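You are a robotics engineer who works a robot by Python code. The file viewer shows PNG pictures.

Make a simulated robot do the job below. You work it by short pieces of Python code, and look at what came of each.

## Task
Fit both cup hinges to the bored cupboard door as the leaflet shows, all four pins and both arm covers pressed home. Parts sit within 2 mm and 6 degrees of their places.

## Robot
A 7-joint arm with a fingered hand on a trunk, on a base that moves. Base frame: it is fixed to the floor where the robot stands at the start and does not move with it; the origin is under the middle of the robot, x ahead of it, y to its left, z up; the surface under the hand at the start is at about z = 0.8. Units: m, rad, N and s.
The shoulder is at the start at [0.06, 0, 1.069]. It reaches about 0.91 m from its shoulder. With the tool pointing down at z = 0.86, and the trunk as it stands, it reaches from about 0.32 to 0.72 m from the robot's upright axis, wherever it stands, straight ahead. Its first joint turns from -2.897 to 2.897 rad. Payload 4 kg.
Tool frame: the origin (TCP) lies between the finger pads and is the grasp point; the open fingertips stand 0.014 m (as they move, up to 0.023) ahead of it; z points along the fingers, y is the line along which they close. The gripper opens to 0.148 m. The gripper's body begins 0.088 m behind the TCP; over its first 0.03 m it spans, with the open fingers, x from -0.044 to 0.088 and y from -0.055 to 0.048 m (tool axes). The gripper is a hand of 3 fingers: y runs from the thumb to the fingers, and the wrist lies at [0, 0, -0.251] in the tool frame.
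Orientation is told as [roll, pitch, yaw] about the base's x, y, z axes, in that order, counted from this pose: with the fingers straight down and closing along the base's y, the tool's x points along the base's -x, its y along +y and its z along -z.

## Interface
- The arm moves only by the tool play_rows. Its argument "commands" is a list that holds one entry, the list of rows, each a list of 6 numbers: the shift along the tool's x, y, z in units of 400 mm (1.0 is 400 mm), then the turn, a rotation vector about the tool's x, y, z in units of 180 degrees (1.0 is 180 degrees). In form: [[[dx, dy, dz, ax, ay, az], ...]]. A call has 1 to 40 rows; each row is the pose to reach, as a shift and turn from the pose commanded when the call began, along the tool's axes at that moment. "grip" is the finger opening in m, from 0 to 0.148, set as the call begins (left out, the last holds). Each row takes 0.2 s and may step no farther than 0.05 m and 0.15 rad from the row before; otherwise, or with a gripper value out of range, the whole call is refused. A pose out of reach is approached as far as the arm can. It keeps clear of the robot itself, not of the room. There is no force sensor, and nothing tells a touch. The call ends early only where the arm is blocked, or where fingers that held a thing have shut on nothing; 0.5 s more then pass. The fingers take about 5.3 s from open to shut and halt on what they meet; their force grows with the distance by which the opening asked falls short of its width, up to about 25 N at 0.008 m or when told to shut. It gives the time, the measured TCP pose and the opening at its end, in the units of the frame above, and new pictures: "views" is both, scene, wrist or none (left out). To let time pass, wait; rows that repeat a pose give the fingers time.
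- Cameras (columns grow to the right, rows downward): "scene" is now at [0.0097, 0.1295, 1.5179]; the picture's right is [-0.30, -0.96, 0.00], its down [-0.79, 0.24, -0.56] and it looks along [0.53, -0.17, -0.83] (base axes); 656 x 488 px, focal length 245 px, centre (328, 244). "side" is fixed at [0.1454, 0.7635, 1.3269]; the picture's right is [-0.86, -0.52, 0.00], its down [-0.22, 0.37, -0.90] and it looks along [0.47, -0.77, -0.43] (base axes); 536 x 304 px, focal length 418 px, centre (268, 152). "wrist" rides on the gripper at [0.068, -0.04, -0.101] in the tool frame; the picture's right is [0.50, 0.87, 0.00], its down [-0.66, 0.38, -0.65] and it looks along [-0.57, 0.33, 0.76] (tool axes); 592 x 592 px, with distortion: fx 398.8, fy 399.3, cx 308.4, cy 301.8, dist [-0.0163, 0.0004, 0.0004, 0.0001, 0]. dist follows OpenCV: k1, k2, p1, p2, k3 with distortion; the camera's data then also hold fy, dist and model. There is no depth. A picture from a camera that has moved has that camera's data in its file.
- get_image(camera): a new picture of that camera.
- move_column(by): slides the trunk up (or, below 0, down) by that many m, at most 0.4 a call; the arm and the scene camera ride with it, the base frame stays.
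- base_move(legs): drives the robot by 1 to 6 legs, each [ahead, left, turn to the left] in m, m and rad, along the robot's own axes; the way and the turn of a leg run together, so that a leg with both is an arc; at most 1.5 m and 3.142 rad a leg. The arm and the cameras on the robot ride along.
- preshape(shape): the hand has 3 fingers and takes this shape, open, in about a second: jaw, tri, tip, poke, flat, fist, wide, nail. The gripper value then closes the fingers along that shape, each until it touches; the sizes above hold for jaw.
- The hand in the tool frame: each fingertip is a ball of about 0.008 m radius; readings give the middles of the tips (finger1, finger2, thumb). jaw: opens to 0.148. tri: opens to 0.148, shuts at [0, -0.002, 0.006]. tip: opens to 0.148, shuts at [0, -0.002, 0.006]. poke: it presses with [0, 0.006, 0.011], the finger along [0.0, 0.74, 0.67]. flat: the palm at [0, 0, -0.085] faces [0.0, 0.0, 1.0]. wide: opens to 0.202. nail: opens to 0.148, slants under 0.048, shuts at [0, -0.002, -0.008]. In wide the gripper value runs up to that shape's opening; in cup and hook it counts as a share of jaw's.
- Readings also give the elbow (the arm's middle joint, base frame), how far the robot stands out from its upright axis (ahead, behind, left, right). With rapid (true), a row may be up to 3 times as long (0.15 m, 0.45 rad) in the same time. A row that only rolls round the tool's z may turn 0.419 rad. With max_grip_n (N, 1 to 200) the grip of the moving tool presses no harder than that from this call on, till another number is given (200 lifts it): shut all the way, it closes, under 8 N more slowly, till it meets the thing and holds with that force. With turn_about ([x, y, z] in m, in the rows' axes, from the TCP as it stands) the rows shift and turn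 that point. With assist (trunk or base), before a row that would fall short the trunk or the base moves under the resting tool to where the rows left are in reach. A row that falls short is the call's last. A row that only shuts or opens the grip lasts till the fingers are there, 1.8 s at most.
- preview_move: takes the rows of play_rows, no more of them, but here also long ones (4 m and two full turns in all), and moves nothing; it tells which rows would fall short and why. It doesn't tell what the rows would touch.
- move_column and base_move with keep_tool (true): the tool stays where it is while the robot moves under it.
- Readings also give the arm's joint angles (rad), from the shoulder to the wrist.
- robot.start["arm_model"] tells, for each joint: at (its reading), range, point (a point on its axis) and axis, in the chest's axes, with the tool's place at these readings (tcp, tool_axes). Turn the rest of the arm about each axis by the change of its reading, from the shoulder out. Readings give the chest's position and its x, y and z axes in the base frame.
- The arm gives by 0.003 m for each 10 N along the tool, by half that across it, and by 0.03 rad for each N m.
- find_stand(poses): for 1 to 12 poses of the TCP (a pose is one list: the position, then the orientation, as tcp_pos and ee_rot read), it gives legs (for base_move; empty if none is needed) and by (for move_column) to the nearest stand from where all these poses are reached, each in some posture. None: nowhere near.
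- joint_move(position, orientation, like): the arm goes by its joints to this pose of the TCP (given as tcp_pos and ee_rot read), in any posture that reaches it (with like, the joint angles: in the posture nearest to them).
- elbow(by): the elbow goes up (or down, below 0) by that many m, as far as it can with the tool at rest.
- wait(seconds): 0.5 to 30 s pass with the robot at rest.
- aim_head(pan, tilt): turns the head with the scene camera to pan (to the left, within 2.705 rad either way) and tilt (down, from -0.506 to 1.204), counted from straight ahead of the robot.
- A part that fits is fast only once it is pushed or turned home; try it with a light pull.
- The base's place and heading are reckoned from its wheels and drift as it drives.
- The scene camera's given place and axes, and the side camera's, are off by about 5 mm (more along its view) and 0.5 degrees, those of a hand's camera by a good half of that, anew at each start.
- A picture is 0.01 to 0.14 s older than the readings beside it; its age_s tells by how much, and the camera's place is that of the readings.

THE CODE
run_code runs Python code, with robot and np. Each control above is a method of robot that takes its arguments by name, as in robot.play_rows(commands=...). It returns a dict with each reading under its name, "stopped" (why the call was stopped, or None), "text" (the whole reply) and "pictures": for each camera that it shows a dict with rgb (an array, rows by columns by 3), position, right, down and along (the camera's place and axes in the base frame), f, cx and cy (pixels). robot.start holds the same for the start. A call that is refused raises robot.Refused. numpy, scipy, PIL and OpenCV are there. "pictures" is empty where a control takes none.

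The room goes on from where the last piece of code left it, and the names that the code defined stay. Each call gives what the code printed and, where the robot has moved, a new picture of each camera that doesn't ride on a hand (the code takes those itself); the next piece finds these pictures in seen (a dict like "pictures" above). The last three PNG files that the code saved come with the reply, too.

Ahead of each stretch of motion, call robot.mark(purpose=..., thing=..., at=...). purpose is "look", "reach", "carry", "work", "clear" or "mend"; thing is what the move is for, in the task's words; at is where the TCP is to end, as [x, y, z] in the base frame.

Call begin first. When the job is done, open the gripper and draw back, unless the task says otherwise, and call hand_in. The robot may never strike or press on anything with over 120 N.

Request:
begin()

```text
The code runs in /workdir/runs/start0.
t: 0.0
tcp_pos: [0.3629, -0.1608, 1.0478]
ee_rot: [0.002, 0.001, 0.001]
opening: 0.148
shape: jaw
fingertips: [[0.071, 0.0409, 0.0065], [-0.0716, 0.0409, 0.0051], [0.0, -0.082, 0.0052]]
joint angles: [-0.059, -0.007, -0.546, 2.023, -0.003, 1.126, -2.056]
elbow: [0.0892, -0.0188, 1.406]
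trunk travel left (down, up): [-0.504, 0.086]
robot x, y, heading: [-0.0022, 0.001, 0.001]
stands out: [0.444, 0.285, 0.319, 0.261]
chest position: [0.0001, 0.0006, 1.0676]
chest axes: [[1.0, 0.0, 0.0], [0.0, 1.0, 0.0], [0.0, 0.0, 1.0]]
head pan, tilt: [-0.3, 0.977]
at 0 s; pictures: scene, side
```

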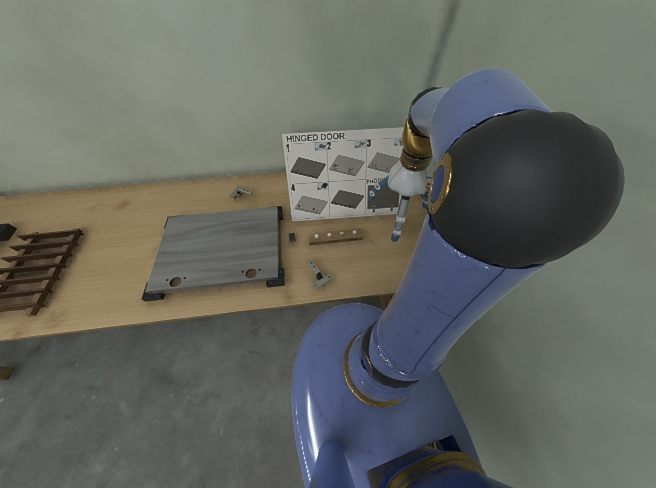

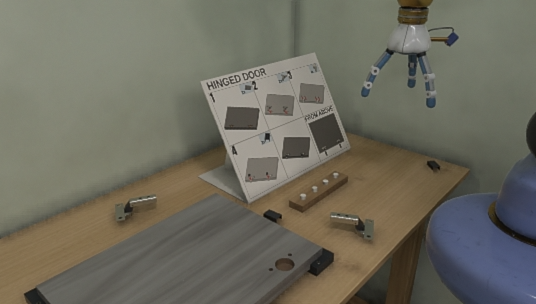

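```python
from PIL import Image
import cv2, json
print(robot.start.keys())
print(robot.start['text'])
print(robot.start['arm_model'])
P={}
for c in ['scene','side','wrist']:
    r=robot.get_image(camera=c)
    P[c]=r['pictures'][c]
    print({k:v for k,v in P[c].items() if k!='rgb'})
def crop(p,box,s,name):
    im=Image.fromarray(p['rgb'] if isinstance(p,dict) else p).crop(box)
    im=im.resize((int(im.width*s),int(im.height*s)),Image.BICUBIC); im.save(name)
crop(P['scene'],(270,115,420,300),6,'a.png')
crop(P['side'],(190,40,390,260),5,'b.png')
crop(P['wrist'],(0,0,592,592),1.6,'c.png')
```

```text
dict_keys(['stopped', 'text', 't', 'tcp_pos', 'ee_rot', 'opening', 'shape', 'fingertips', 'joint angles', 'elbow', 'trunk travel left (down, up)', 'robot x, y, heading', 'stands out', 'chest position', 'chest axes', 'head pan, tilt', 'pictures', 'arm_model'])
t: 0.0
tcp_pos: [0.3629, -0.1608, 1.0478]
ee_rot: [0.002, 0.001, 0.001]
opening: 0.148
shape: jaw
fingertips: [[0.071, 0.0409, 0.0065], [-0.0716, 0.0409, 0.0051], [0.0, -0.082, 0.0052]]
joint angles: [-0.059, -0.007, -0.546, 2.023, -0.003, 1.126, -2.056]
elbow: [0.0892, -0.0188, 1.406]
trunk travel left (down, up): [-0.504, 0.086]
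robot x, y, heading: [-0.0022, 0.001, 0.001]
stands out: [0.444, 0.285, 0.319, 0.261]
chest position: [0.0001, 0.0006, 1.0676]
chest axes: [[1.0, 0.0, 0.0], [0.0, 1.0, 0.0], [0.0, 0.0, 1.0]]
head pan, tilt: [-0.3, 0.977]
{'at': [-0.05864, -0.00698, -0.54611, 2.02231, -0.00419, 1.12504, -2.0567], 'range': [[-2.86234, 2.86234], [-1.46608, 2.05949], [-2.56563, 2.56563], [0.03491, 2.56563], [-2.86234, 2.86234], [-2.00713, 2.00713], [-3.00197, 3.00197]], 'point': [[0.06, 0.0, -0.1617], [0.06, 0.0, 0.0002], [0.0593, -0.0001, 0.1012], [0.0899, -0.0173, 0.337], [0.1863, -0.0684, 0.3254], [0.3618, -0.161, 0.2306], [0.3618, -0.161, 0.1606]], 'axis': [[0.0, 0.0, -1.0], [-0.0585, 0.9983, 0.0], [-0.007, -0.0004, 1.0], [0.4685, 0.8834, 0.0037], [0.798, -0.4214, -0.431], [0.4669, 0.8843, -0.0001], [0.0001, -0.0001, -1.0]], 'slides': [False, False, False, False, False, False, False], 'tcp': [0.3618, -0.1611, -0.0201], 'tool_axes': [[-1.0, 0.0, -0.0001], [0.0, 1.0, -0.0001], [0.0001, -0.0001, -1.0]]}
{'position': array([0.0097, 0.1295, 1.5179]), 'right': array([-0.2954, -0.9554,  0.    ]), 'down': array([-0.7923,  0.2449, -0.5589]), 'along': array([ 0.5339, -0.1651, -0.8293]), 'f': 245.1, 'cx': 328.0, 'cy': 244.0, 'age_s': 0.029}
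{'position': array([0.1454, 0.7635, 1.3269]), 'right': array([-0.8556, -0.5177,  0.    ]), 'down': array([-0.2232,  0.3688, -0.9023]), 'along': array([ 0.4671, -0.772 , -0.4311]), 'f': 417.6, 'cx': 268.0, 'cy': 152.0, 'age_s': 0.103}
{'position': array([ 0.2922, -0.1993,  1.1486]), 'right': array([-4.996e-01,  8.662e-01, -6.000e-04]), 'down': array([0.655 , 0.3783, 0.6541]), 'along': array([ 0.5669,  0.3265, -0.7564]), 'f': 398.8, 'cx': 308.4, 'cy': 301.8, 'fy': 399.3, 'dist': array([-0.0163,  0.0004,  0.0004,  0.0001,  0.    ]), 'model': 'radial', 'age_s': 0.028}
at 0 s; pictures: a.png, b.png, c.png
```

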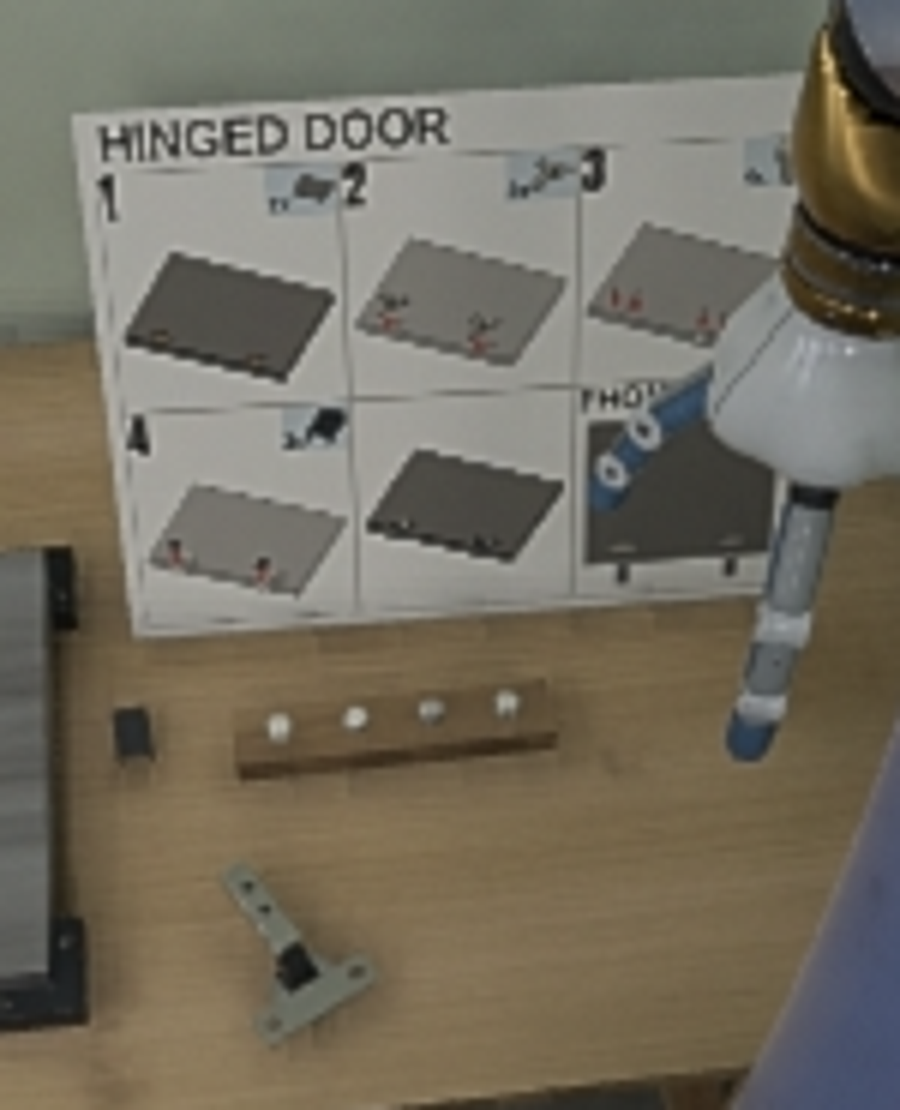

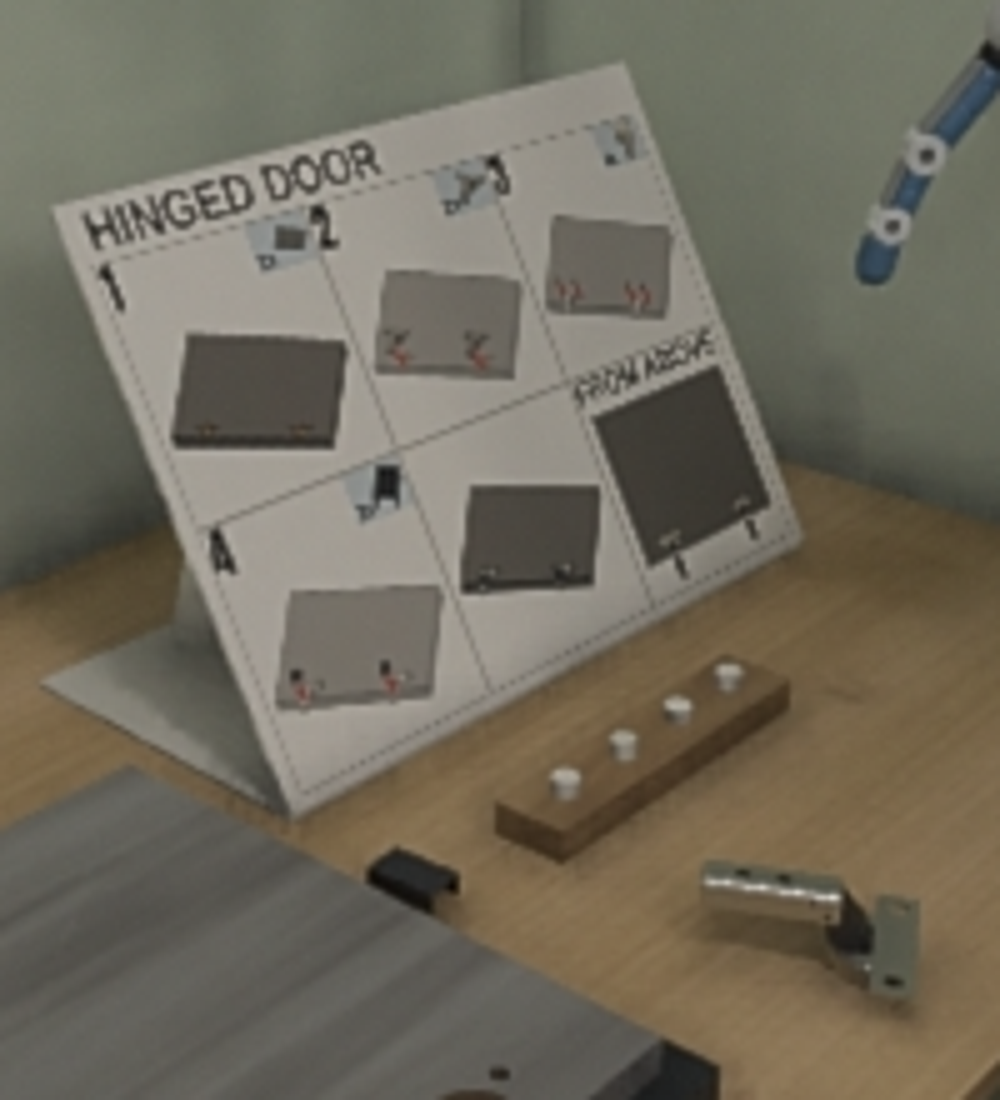

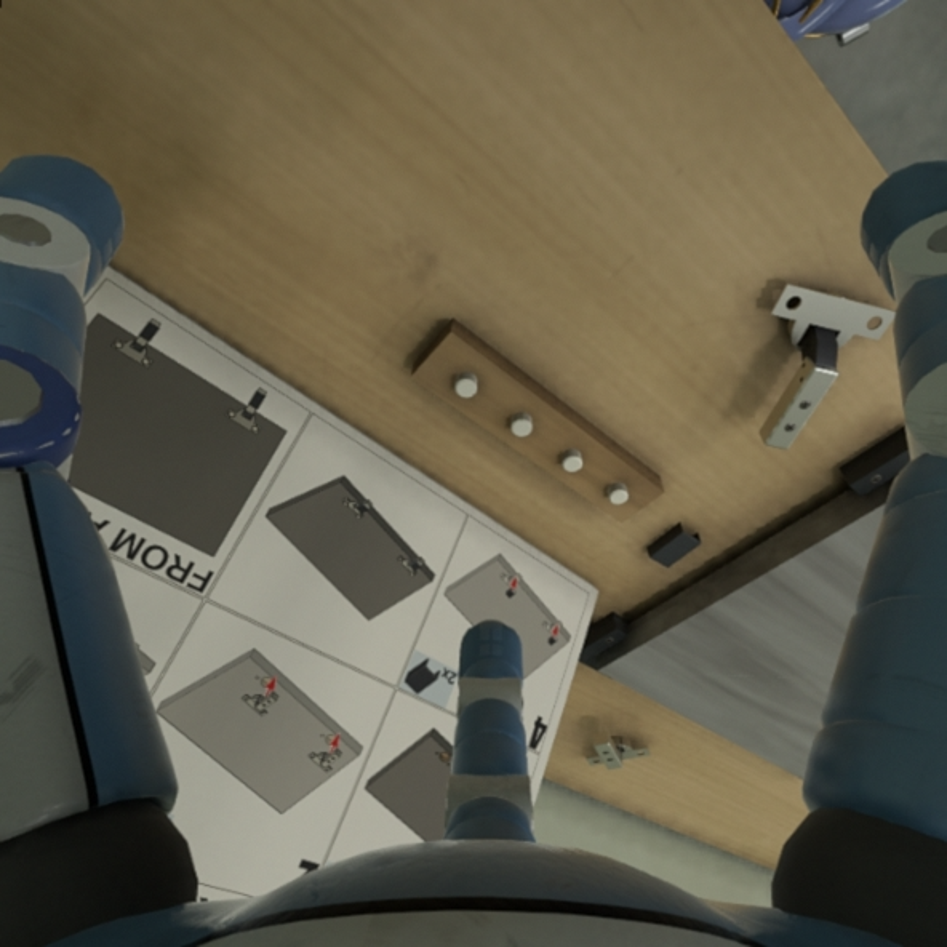

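```python
def avg(cam,n=6):
    ps=[robot.get_image(camera=cam)['pictures'][cam] for i in range(n)]
    p=dict(ps[-1]); p['rgb']=np.clip(np.mean([q['rgb'].astype(float) for q in ps],0),0,255).round().astype(np.uint8)
    return p
P0={c:avg(c) for c in ['scene','side','wrist']}
im=Image.fromarray(P0['wrist']['rgb']).crop((20,150,400,560)).resize((380*3,410*3),Image.BICUBIC).rotate(215,Image.BICUBIC); im.save('a.png')
crop(P0['wrist'],(380,150,592,370),5,'b.png')
crop(P0['side'],(0,130,536,304),3,'c.png')
```

```text
at 0 s; pictures: a.png, b.png, c.png
```

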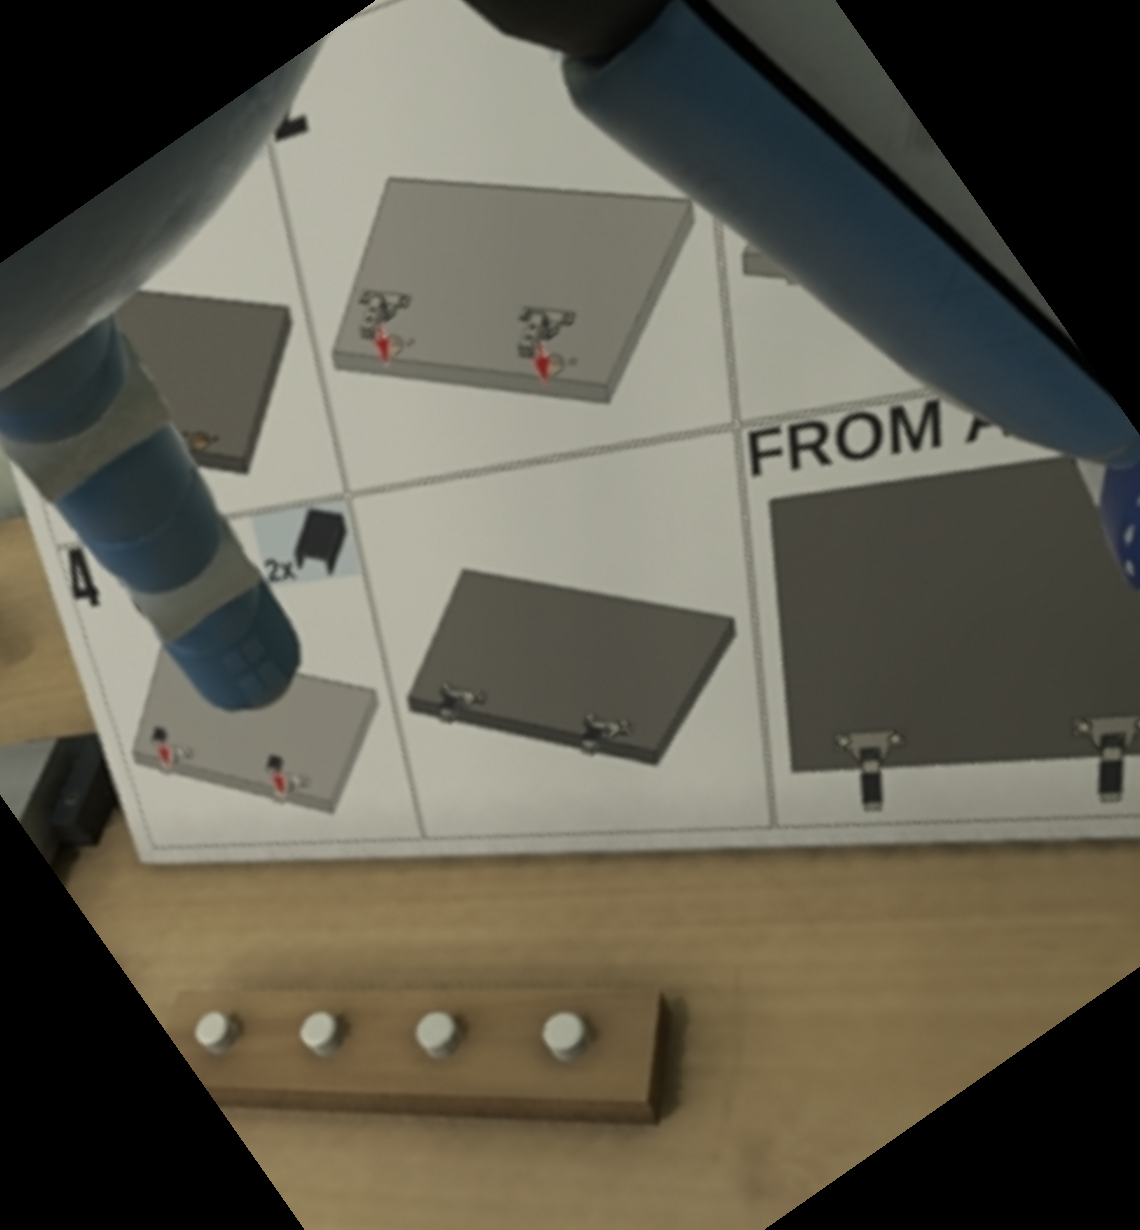

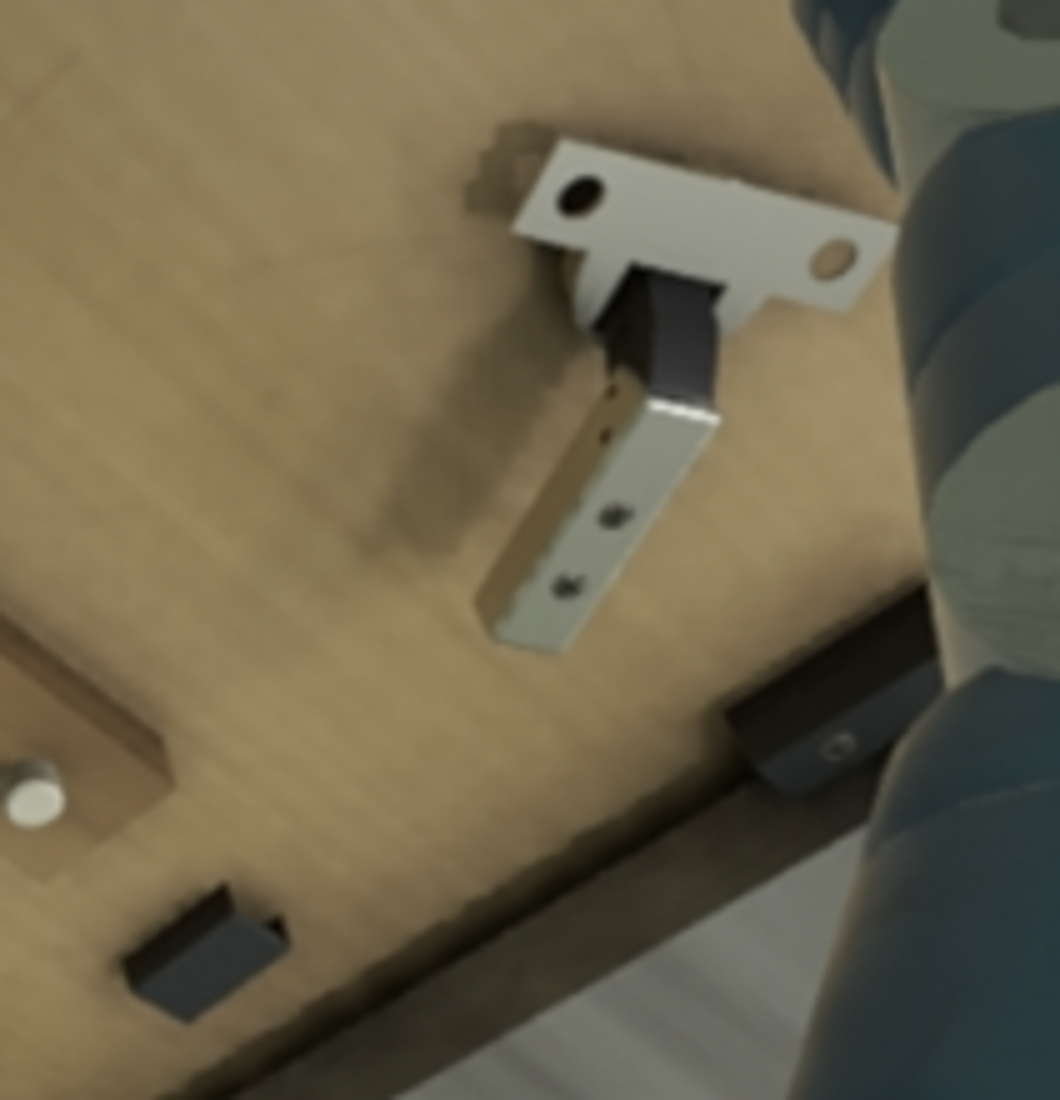

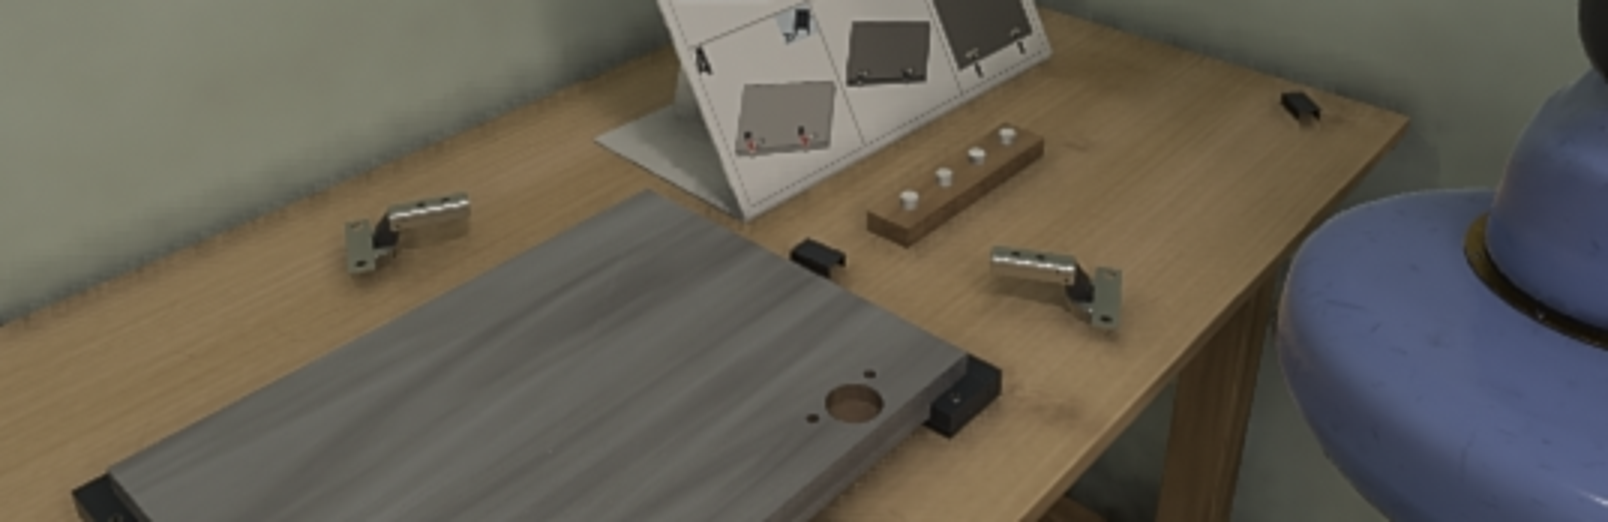

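```python
from scipy.spatial.transform import Rotation as Rot
np.set_printoptions(precision=4,suppress=True,linewidth=150)
def Kd(p):
    K=np.array([[p['f'],0,p['cx']],[0,p.get('fy',p['f']),p['cy']],[0,0,1.]])
    return K,np.array(p.get('dist',np.zeros(5)),float)
def Rc(p):
    M=np.array([p['right'],p['down'],p['along']]).T
    u,s,vt=np.linalg.svd(M); return u@vt
def ray(p,uv):
    K,d=Kd(p)
    n=cv2.undistortPoints(np.array([[uv]],float),K,d)[0,0]
    v=Rc(p)@np.array([n[0],n[1],1]); return np.array(p['position']),v/np.linalg.norm(v)
def onz(p,uv,z):
    o,v=ray(p,uv); return o+v*(z-o[2])/v[2]
def proj(p,X):
    X=np.atleast_2d(np.array(X,float)); K,d=Kd(p)
    Xc=(X-np.array(p['position']))@Rc(p)
    x=Xc[:,0]/Xc[:,2]; y=Xc[:,1]/Xc[:,2]; r2=x*x+y*y
    k=1+d[0]*r2+d[1]*r2**2+d[4]*r2**3
    xd=x*k+2*d[2]*x*y+d[3]*(r2+2*x*x); yd=y*k+d[2]*(r2+2*y*y)+2*d[3]*x*y
    return np.stack([K[0,0]*xd+K[0,2],K[1,1]*yd+K[1,2]],1)
def tri(obs):
    A=np.zeros((3,3));b=np.zeros(3); rs=[ray(p,uv) for p,uv in obs]
    for o,v in rs:
        M=np.eye(3)-np.outer(v,v);A+=M;b+=M@o
    X=np.linalg.solve(A,b)
    return X,[round(float(np.linalg.norm(np.cross(X-o,v)))*1000,2) for o,v in rs]
from PIL import ImageDraw
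def ortho(p,cx,cy,z,half,res,name=None,grid=0.01):
    n=int(round(2*half/res))
    # image up = +x, left=+y
    xs=cx+half-(np.arange(n)+.5)*res; ys=cy+half-(np.arange(n)+.5)*res
    Xg,Yg=np.meshgrid(xs,ys,indexing='ij')
    uv=proj(p,np.stack([Xg.ravel(),Yg.ravel(),np.full(n*n,z)],1)).astype(np.float32)
    out=cv2.remap(p['rgb'],uv[:,0].reshape(n,n),uv[:,1].reshape(n,n),cv2.INTER_CUBIC)
    im=Image.fromarray(out)
    if grid:
        d=ImageDraw.Draw(im,'RGBA')
        for k in range(int(np.ceil((cx-half)/grid)),int((cx+half)/grid)+1):
            r=(cx+half-k*grid)/res-.5; d.line([(0,r),(n,r)],fill=(0,255,255,60)); d.text((2,r),f'{k*grid:.3f}',fill=(255,255,0,255))
        for k in range(int(np.ceil((cy-half)/grid)),int(np.floor((cy+half)/grid))+1):
            c=(cy+half-k*grid)/res-.5; d.line([(c,0),(c,n)],fill=(0,255,255,60)); d.text((c+2,2),f'{k*grid:.3f}',fill=(255,255,0,255))
    if name: im.save(name)
    return im
def gcrop(p,box,s,name=None,step=10,pts=None):
    im=Image.fromarray(p['rgb']).crop(box); im=im.resize((int(im.width*s),int(im.height*s)),Image.BICUBIC)
    d=ImageDraw.Draw(im,'RGBA')
    if step:
      for u in range((box[0]//step+1)*step,box[2],step):
        x=(u-box[0]+.5)*s-.5; d.line([(x,0),(x,8)],fill=(0,255,255,255)); d.text((x+2,8),str(u),fill=(255,255,0,255))
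      for v in range((box[1]//step+1)*step,box[3],step):
        y=(v-box[1]+.5)*s-.5; d.line([(0,y),(8,y)],fill=(0,255,255,255)); d.text((9,y-4),str(v),fill=(255,255,0,255))
    if pts is not None:
        for u,v in pts:
            x=(u-box[0]+.5)*s-.5;y=(v-box[1]+.5)*s-.5; d.ellipse([x-1,y-1,x+1,y+1],fill=(255,0,0,255))
    if name: im.save(name)
    return im
gcrop(P0['scene'],(130,170,380,310),6,'a.png')
gcrop(P0['side'],(250,150,450,290),7,'b.png')
gcrop(P0['wrist'],(240,160,580,370),4,'c.png',20)
```

```text
at 0 s; pictures: a.png, b.png, c.png
```

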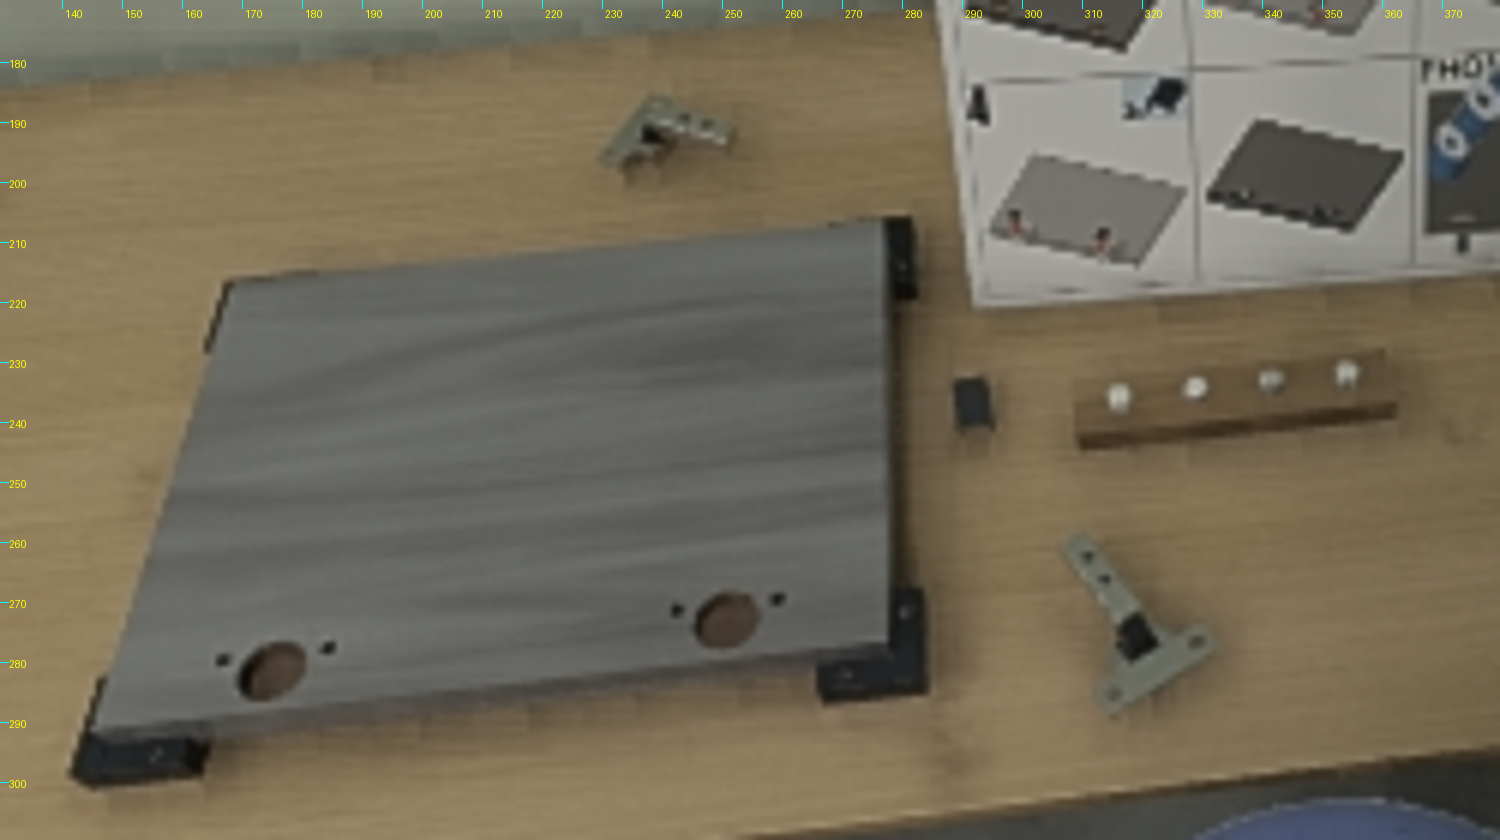

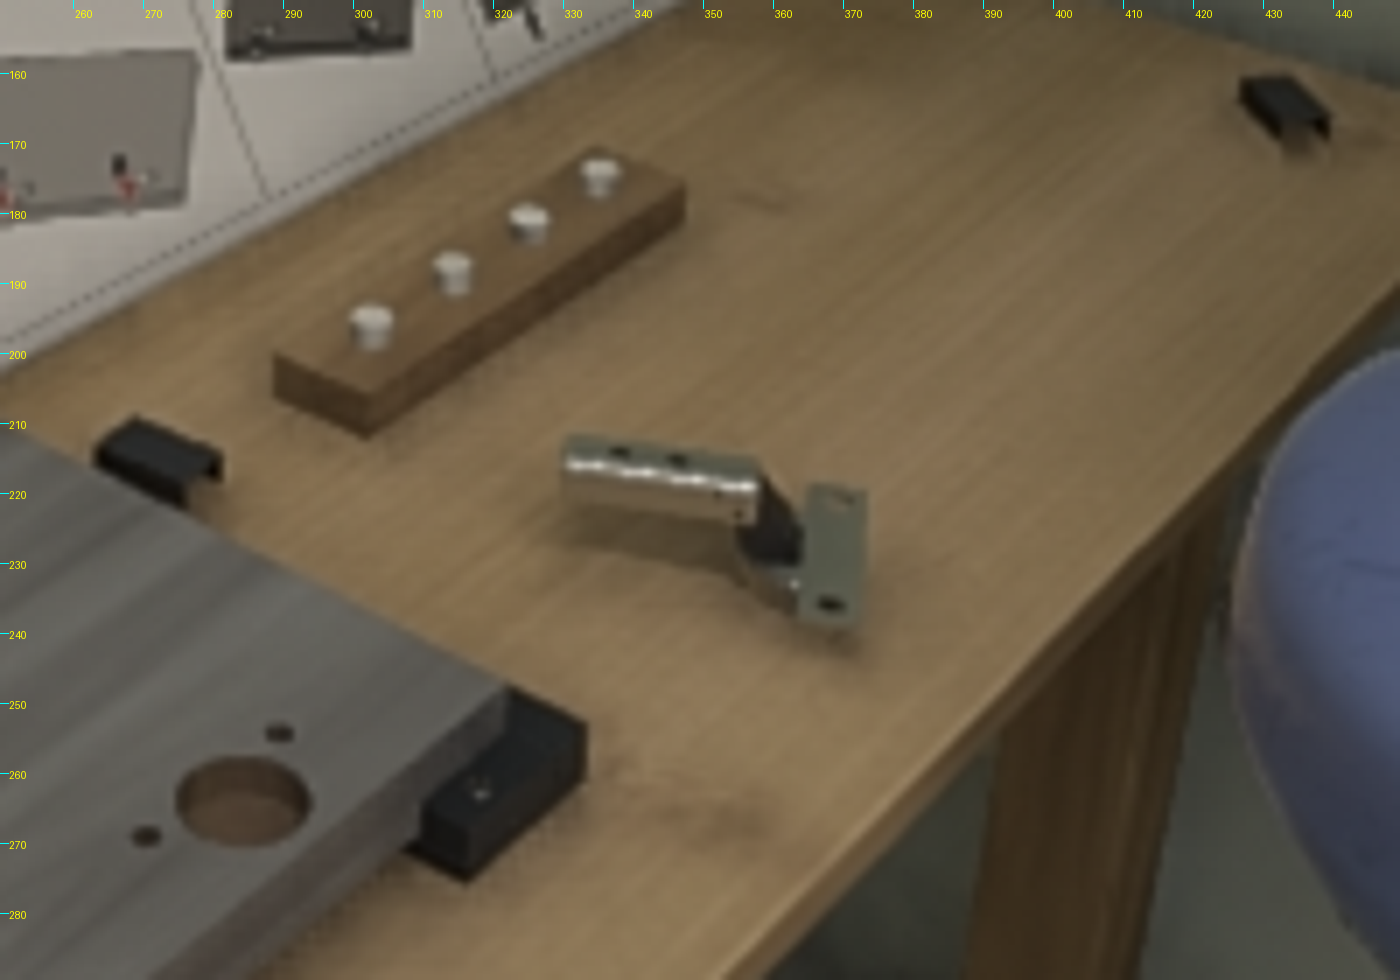

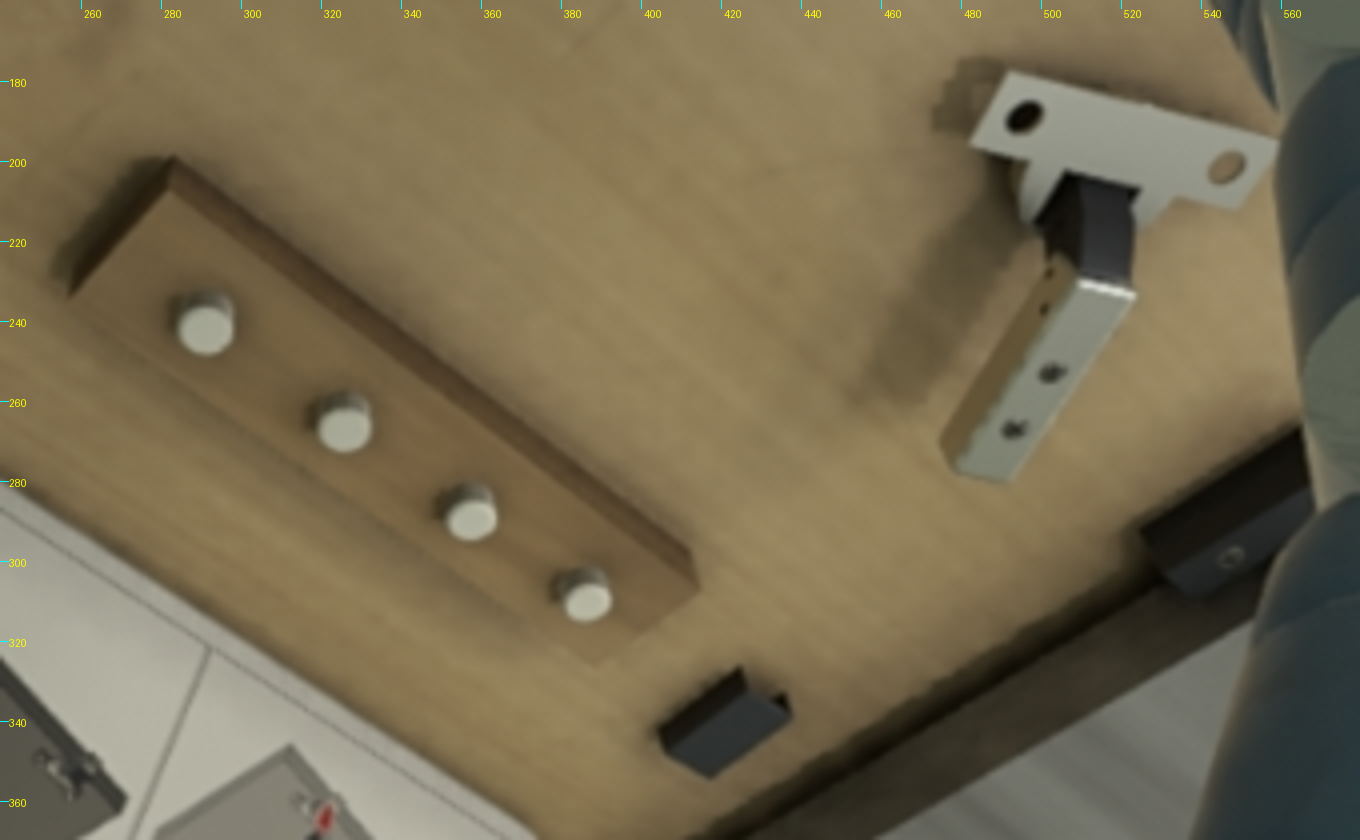

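```python
def U(box,s):
    return lambda x,y:(box[0]+(x+.5)/s-.5, box[1]+(y+.5)/s-.5)
A=U((130,170),6);B=U((250,150),7);C=U((240,160),4)
S,D,W=P0['scene'],P0['side'],P0['wrist']
feat={'pin1':(A(1119,395),B(372,317),C(588,603)),'pin2':(A(1196,385),B(453,263),C(471,520)),'pin3':(A(1270,378),B(528,214),C(345,429)),'pin4':(A(1346,371),B(600,168),C(206,330)),
'hA':(A(1114,694),B(831,604),C(1226,167)),'hB':(A(1196,641),B(841,498),C(1024,117)),
's1':(A(1104,579),B(679,460),C(1052,374)),'s2':(A(1088,555),B(620,451),C(1014,430)),
'blk':(A(1079,449),B(366,438),C(690,551)),'blk2':(A(1396,417),B(685,215),C(174,157)),'blkt':(A(1079,437),B(366,395),C(700,590)),'cov':(A(972,398),B(157,447),C(727,734))}
for k,(a,b,c) in feat.items():
    print(k,*tri([(S,a),(D,b),(W,c)]),'|',*tri([(D,b),(W,c)]),'|',*tri([(S,a),(D,b)]))
for k,(a,b) in {'dh1':(A(778,599),B(279,733)),'dh2':(A(677,610),B(146,836)),'bore':(A(727,620),B(244,802)),'corner':(A(889,642),B(508,686))}.items():
    print(k,*tri([(S,a),(D,b)]))
for a in [A(272,671),A(223,660),A(328,648),A(95,731),A(233,283),A(884,221)]: print(onz(S,a,0.826))
print('cov2',onz(D,B(1285,95),0.808))
ortho(S,0.5,0.1,0.81,0.5,0.001,'a.png',0.05)
ortho(D,0.5,0.0,0.81,0.5,0.001,'b.png',0.05)
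```

```text
pin1 [0.5022 0.0204 0.8258] [0.39, 0.27, 0.26] | [0.5022 0.0201 0.8259] [0.1, 0.1] | [0.5018 0.0208 0.8264] [0.13, 0.13]
pin2 [ 0.4943 -0.0242  0.8266] [0.76, 0.14, 0.67] | [ 0.494  -0.0244  0.8264] [0.28, 0.28] | [ 0.4943 -0.0238  0.8271] [0.39, 0.39]
pin3 [ 0.4862 -0.0675  0.8267] [1.08, 0.37, 1.06] | [ 0.4859 -0.068   0.8265] [0.52, 0.52] | [ 0.4859 -0.0664  0.8279] [0.33, 0.33]
pin4 [ 0.4778 -0.1114  0.827 ] [0.83, 0.2, 0.85] | [ 0.4775 -0.1117  0.8268] [0.43, 0.43] | [ 0.4777 -0.1107  0.8278] [0.3, 0.3]
hA [0.3279 0.0731 0.813 ] [0.65, 0.47, 1.1] | [0.3281 0.0734 0.8131] [0.77, 0.77] | [0.3275 0.0728 0.8126] [0.05, 0.05]
hB [0.3427 0.0231 0.8145] [0.36, 1.06, 0.79] | [0.3426 0.0229 0.8145] [0.91, 0.91] | [0.3421 0.0235 0.8151] [0.61, 0.61]
s1 [0.3811 0.0621 0.8374] [0.25, 0.96, 1.1] | [0.3812 0.0619 0.8375] [1.02, 1.02] | [0.3804 0.0624 0.8377] [0.36, 0.36]
s2 [0.3975 0.0666 0.8374] [0.08, 0.64, 0.71] | [0.3976 0.0666 0.8375] [0.67, 0.67] | [0.3972 0.0666 0.8374] [0.28, 0.28]
blk [0.4882 0.05   0.801 ] [0.6, 0.16, 0.5] | [0.488  0.0502 0.8008] [0.2, 0.2] | [0.4886 0.0499 0.8009] [0.34, 0.34]
blk2 [ 0.4526 -0.1348  0.8043] [0.7, 0.26, 0.57] | [ 0.4524 -0.1345  0.804 ] [0.23, 0.23] | [ 0.4532 -0.1354  0.8038] [0.34, 0.34]
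blkt [0.4881 0.0498 0.8166] [1.33, 0.85, 0.56] | [0.4886 0.0502 0.8169] [0.18, 0.18] | [0.4884 0.0493 0.8158] [1.03, 1.03]
cov [0.5356 0.1019 0.8103] [1.0, 0.29, 1.09] | [0.5352 0.1015 0.8101] [0.59, 0.59] | [0.5355 0.1023 0.8113] [0.38, 0.38]
dh1 [0.423  0.2285 0.8338] [0.93, 0.93]
dh2 [0.4323 0.2798 0.8338] [1.08, 1.08]
bore [0.4185 0.2557 0.8333] [0.64, 0.64]
corner [0.3818 0.1776 0.8316] [0.53, 0.53]
[0.4617 0.4843 0.826 ]
[0.4757 0.5087 0.826 ]
[0.4669 0.457  0.826 ]
[0.4531 0.5679 0.826 ]
[0.7441 0.5171 0.826 ]
[0.6768 0.1262 0.826 ]
cov2 [ 0.2854 -0.3388  0.808 ]
at 0 s; pictures: a.png, b.png
```

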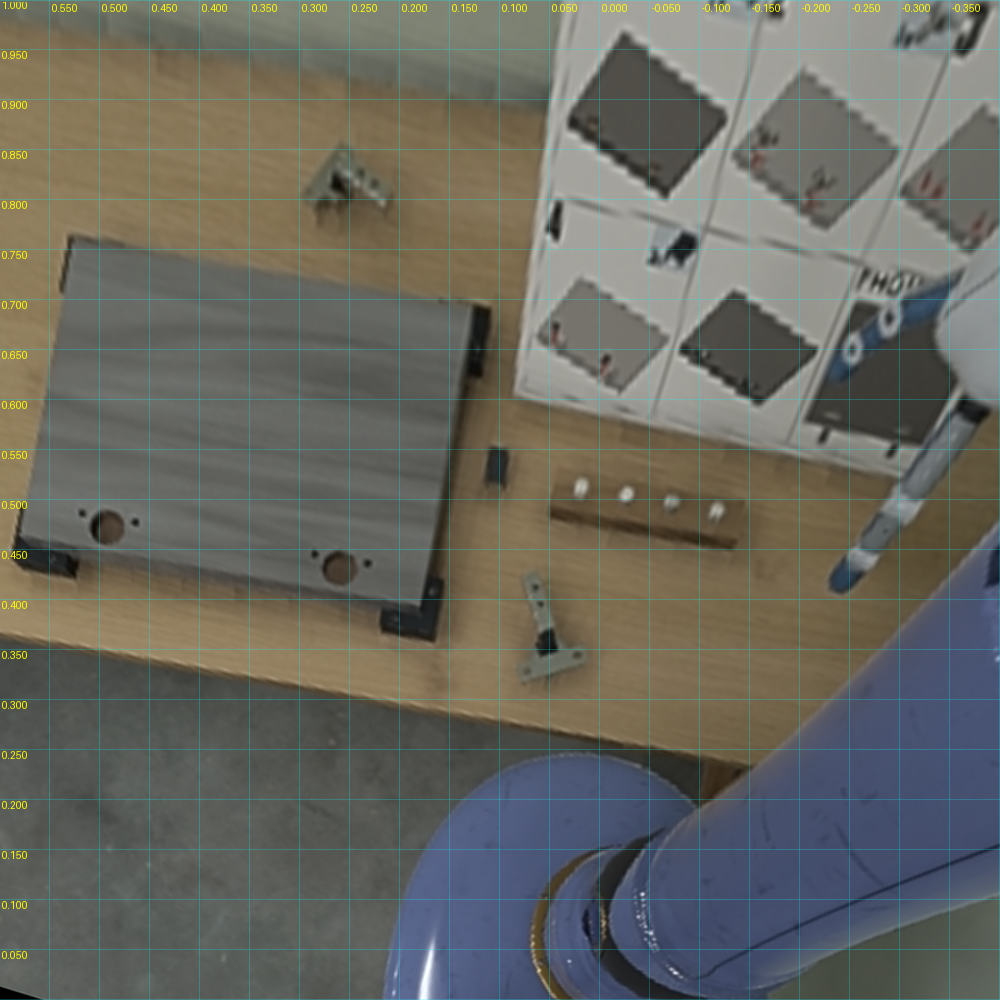

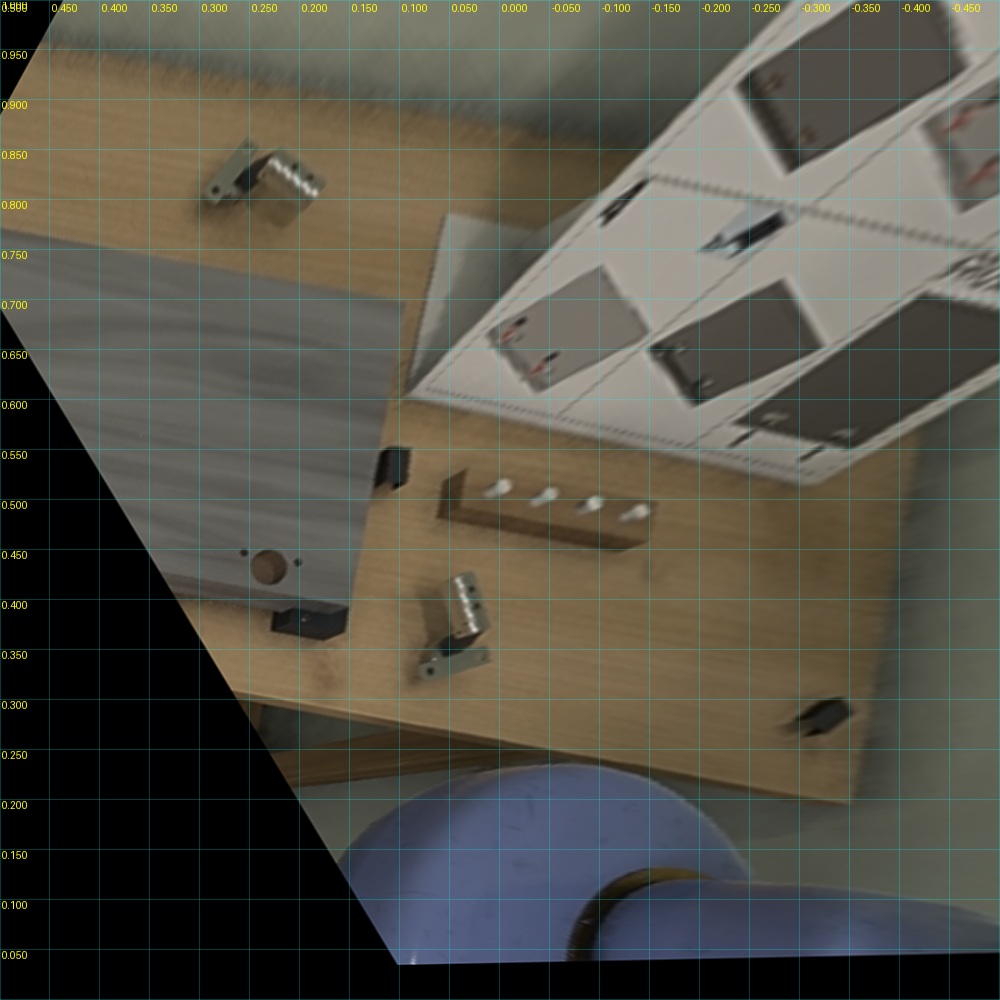

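```python
a=ortho(W,0.37,0.055,0.8374,0.06,0.00017); b=ortho(W,0.37,0.055,0.8138,0.06,0.00017)
def hcat(ims,name):
    im=Image.new('RGB',(sum(i.width for i in ims),max(i.height for i in ims)));x=0
    for i in ims: im.paste(i,(x,0));x+=i.width
    im.save(name)
hcat([a,b],'a.png')
hcat([ortho(D,0.80,0.245,0.8374,0.06,0.00017),ortho(D,0.80,0.245,0.8138,0.06,0.00017)],'b.png')
hcat([ortho(S,0.80,0.245,0.8374,0.06,0.00017),ortho(W,0.80,0.245,0.8374,0.06,0.00017)],'c.png')
r=robot.find_stand(poses=[[0.795,0.235,0.838,0,0,np.radians(-127)],[0.795,0.235,0.89,0,0,np.radians(-127)],[0.42,0.487,0.86,0,0,np.radians(170)]]); print(r['text'])
```

```text
legs: [[0.375, 0.375, 0.0]]
by: -0.3
at 0 s; pictures: scene, side, a.png, b.png, c.png
```

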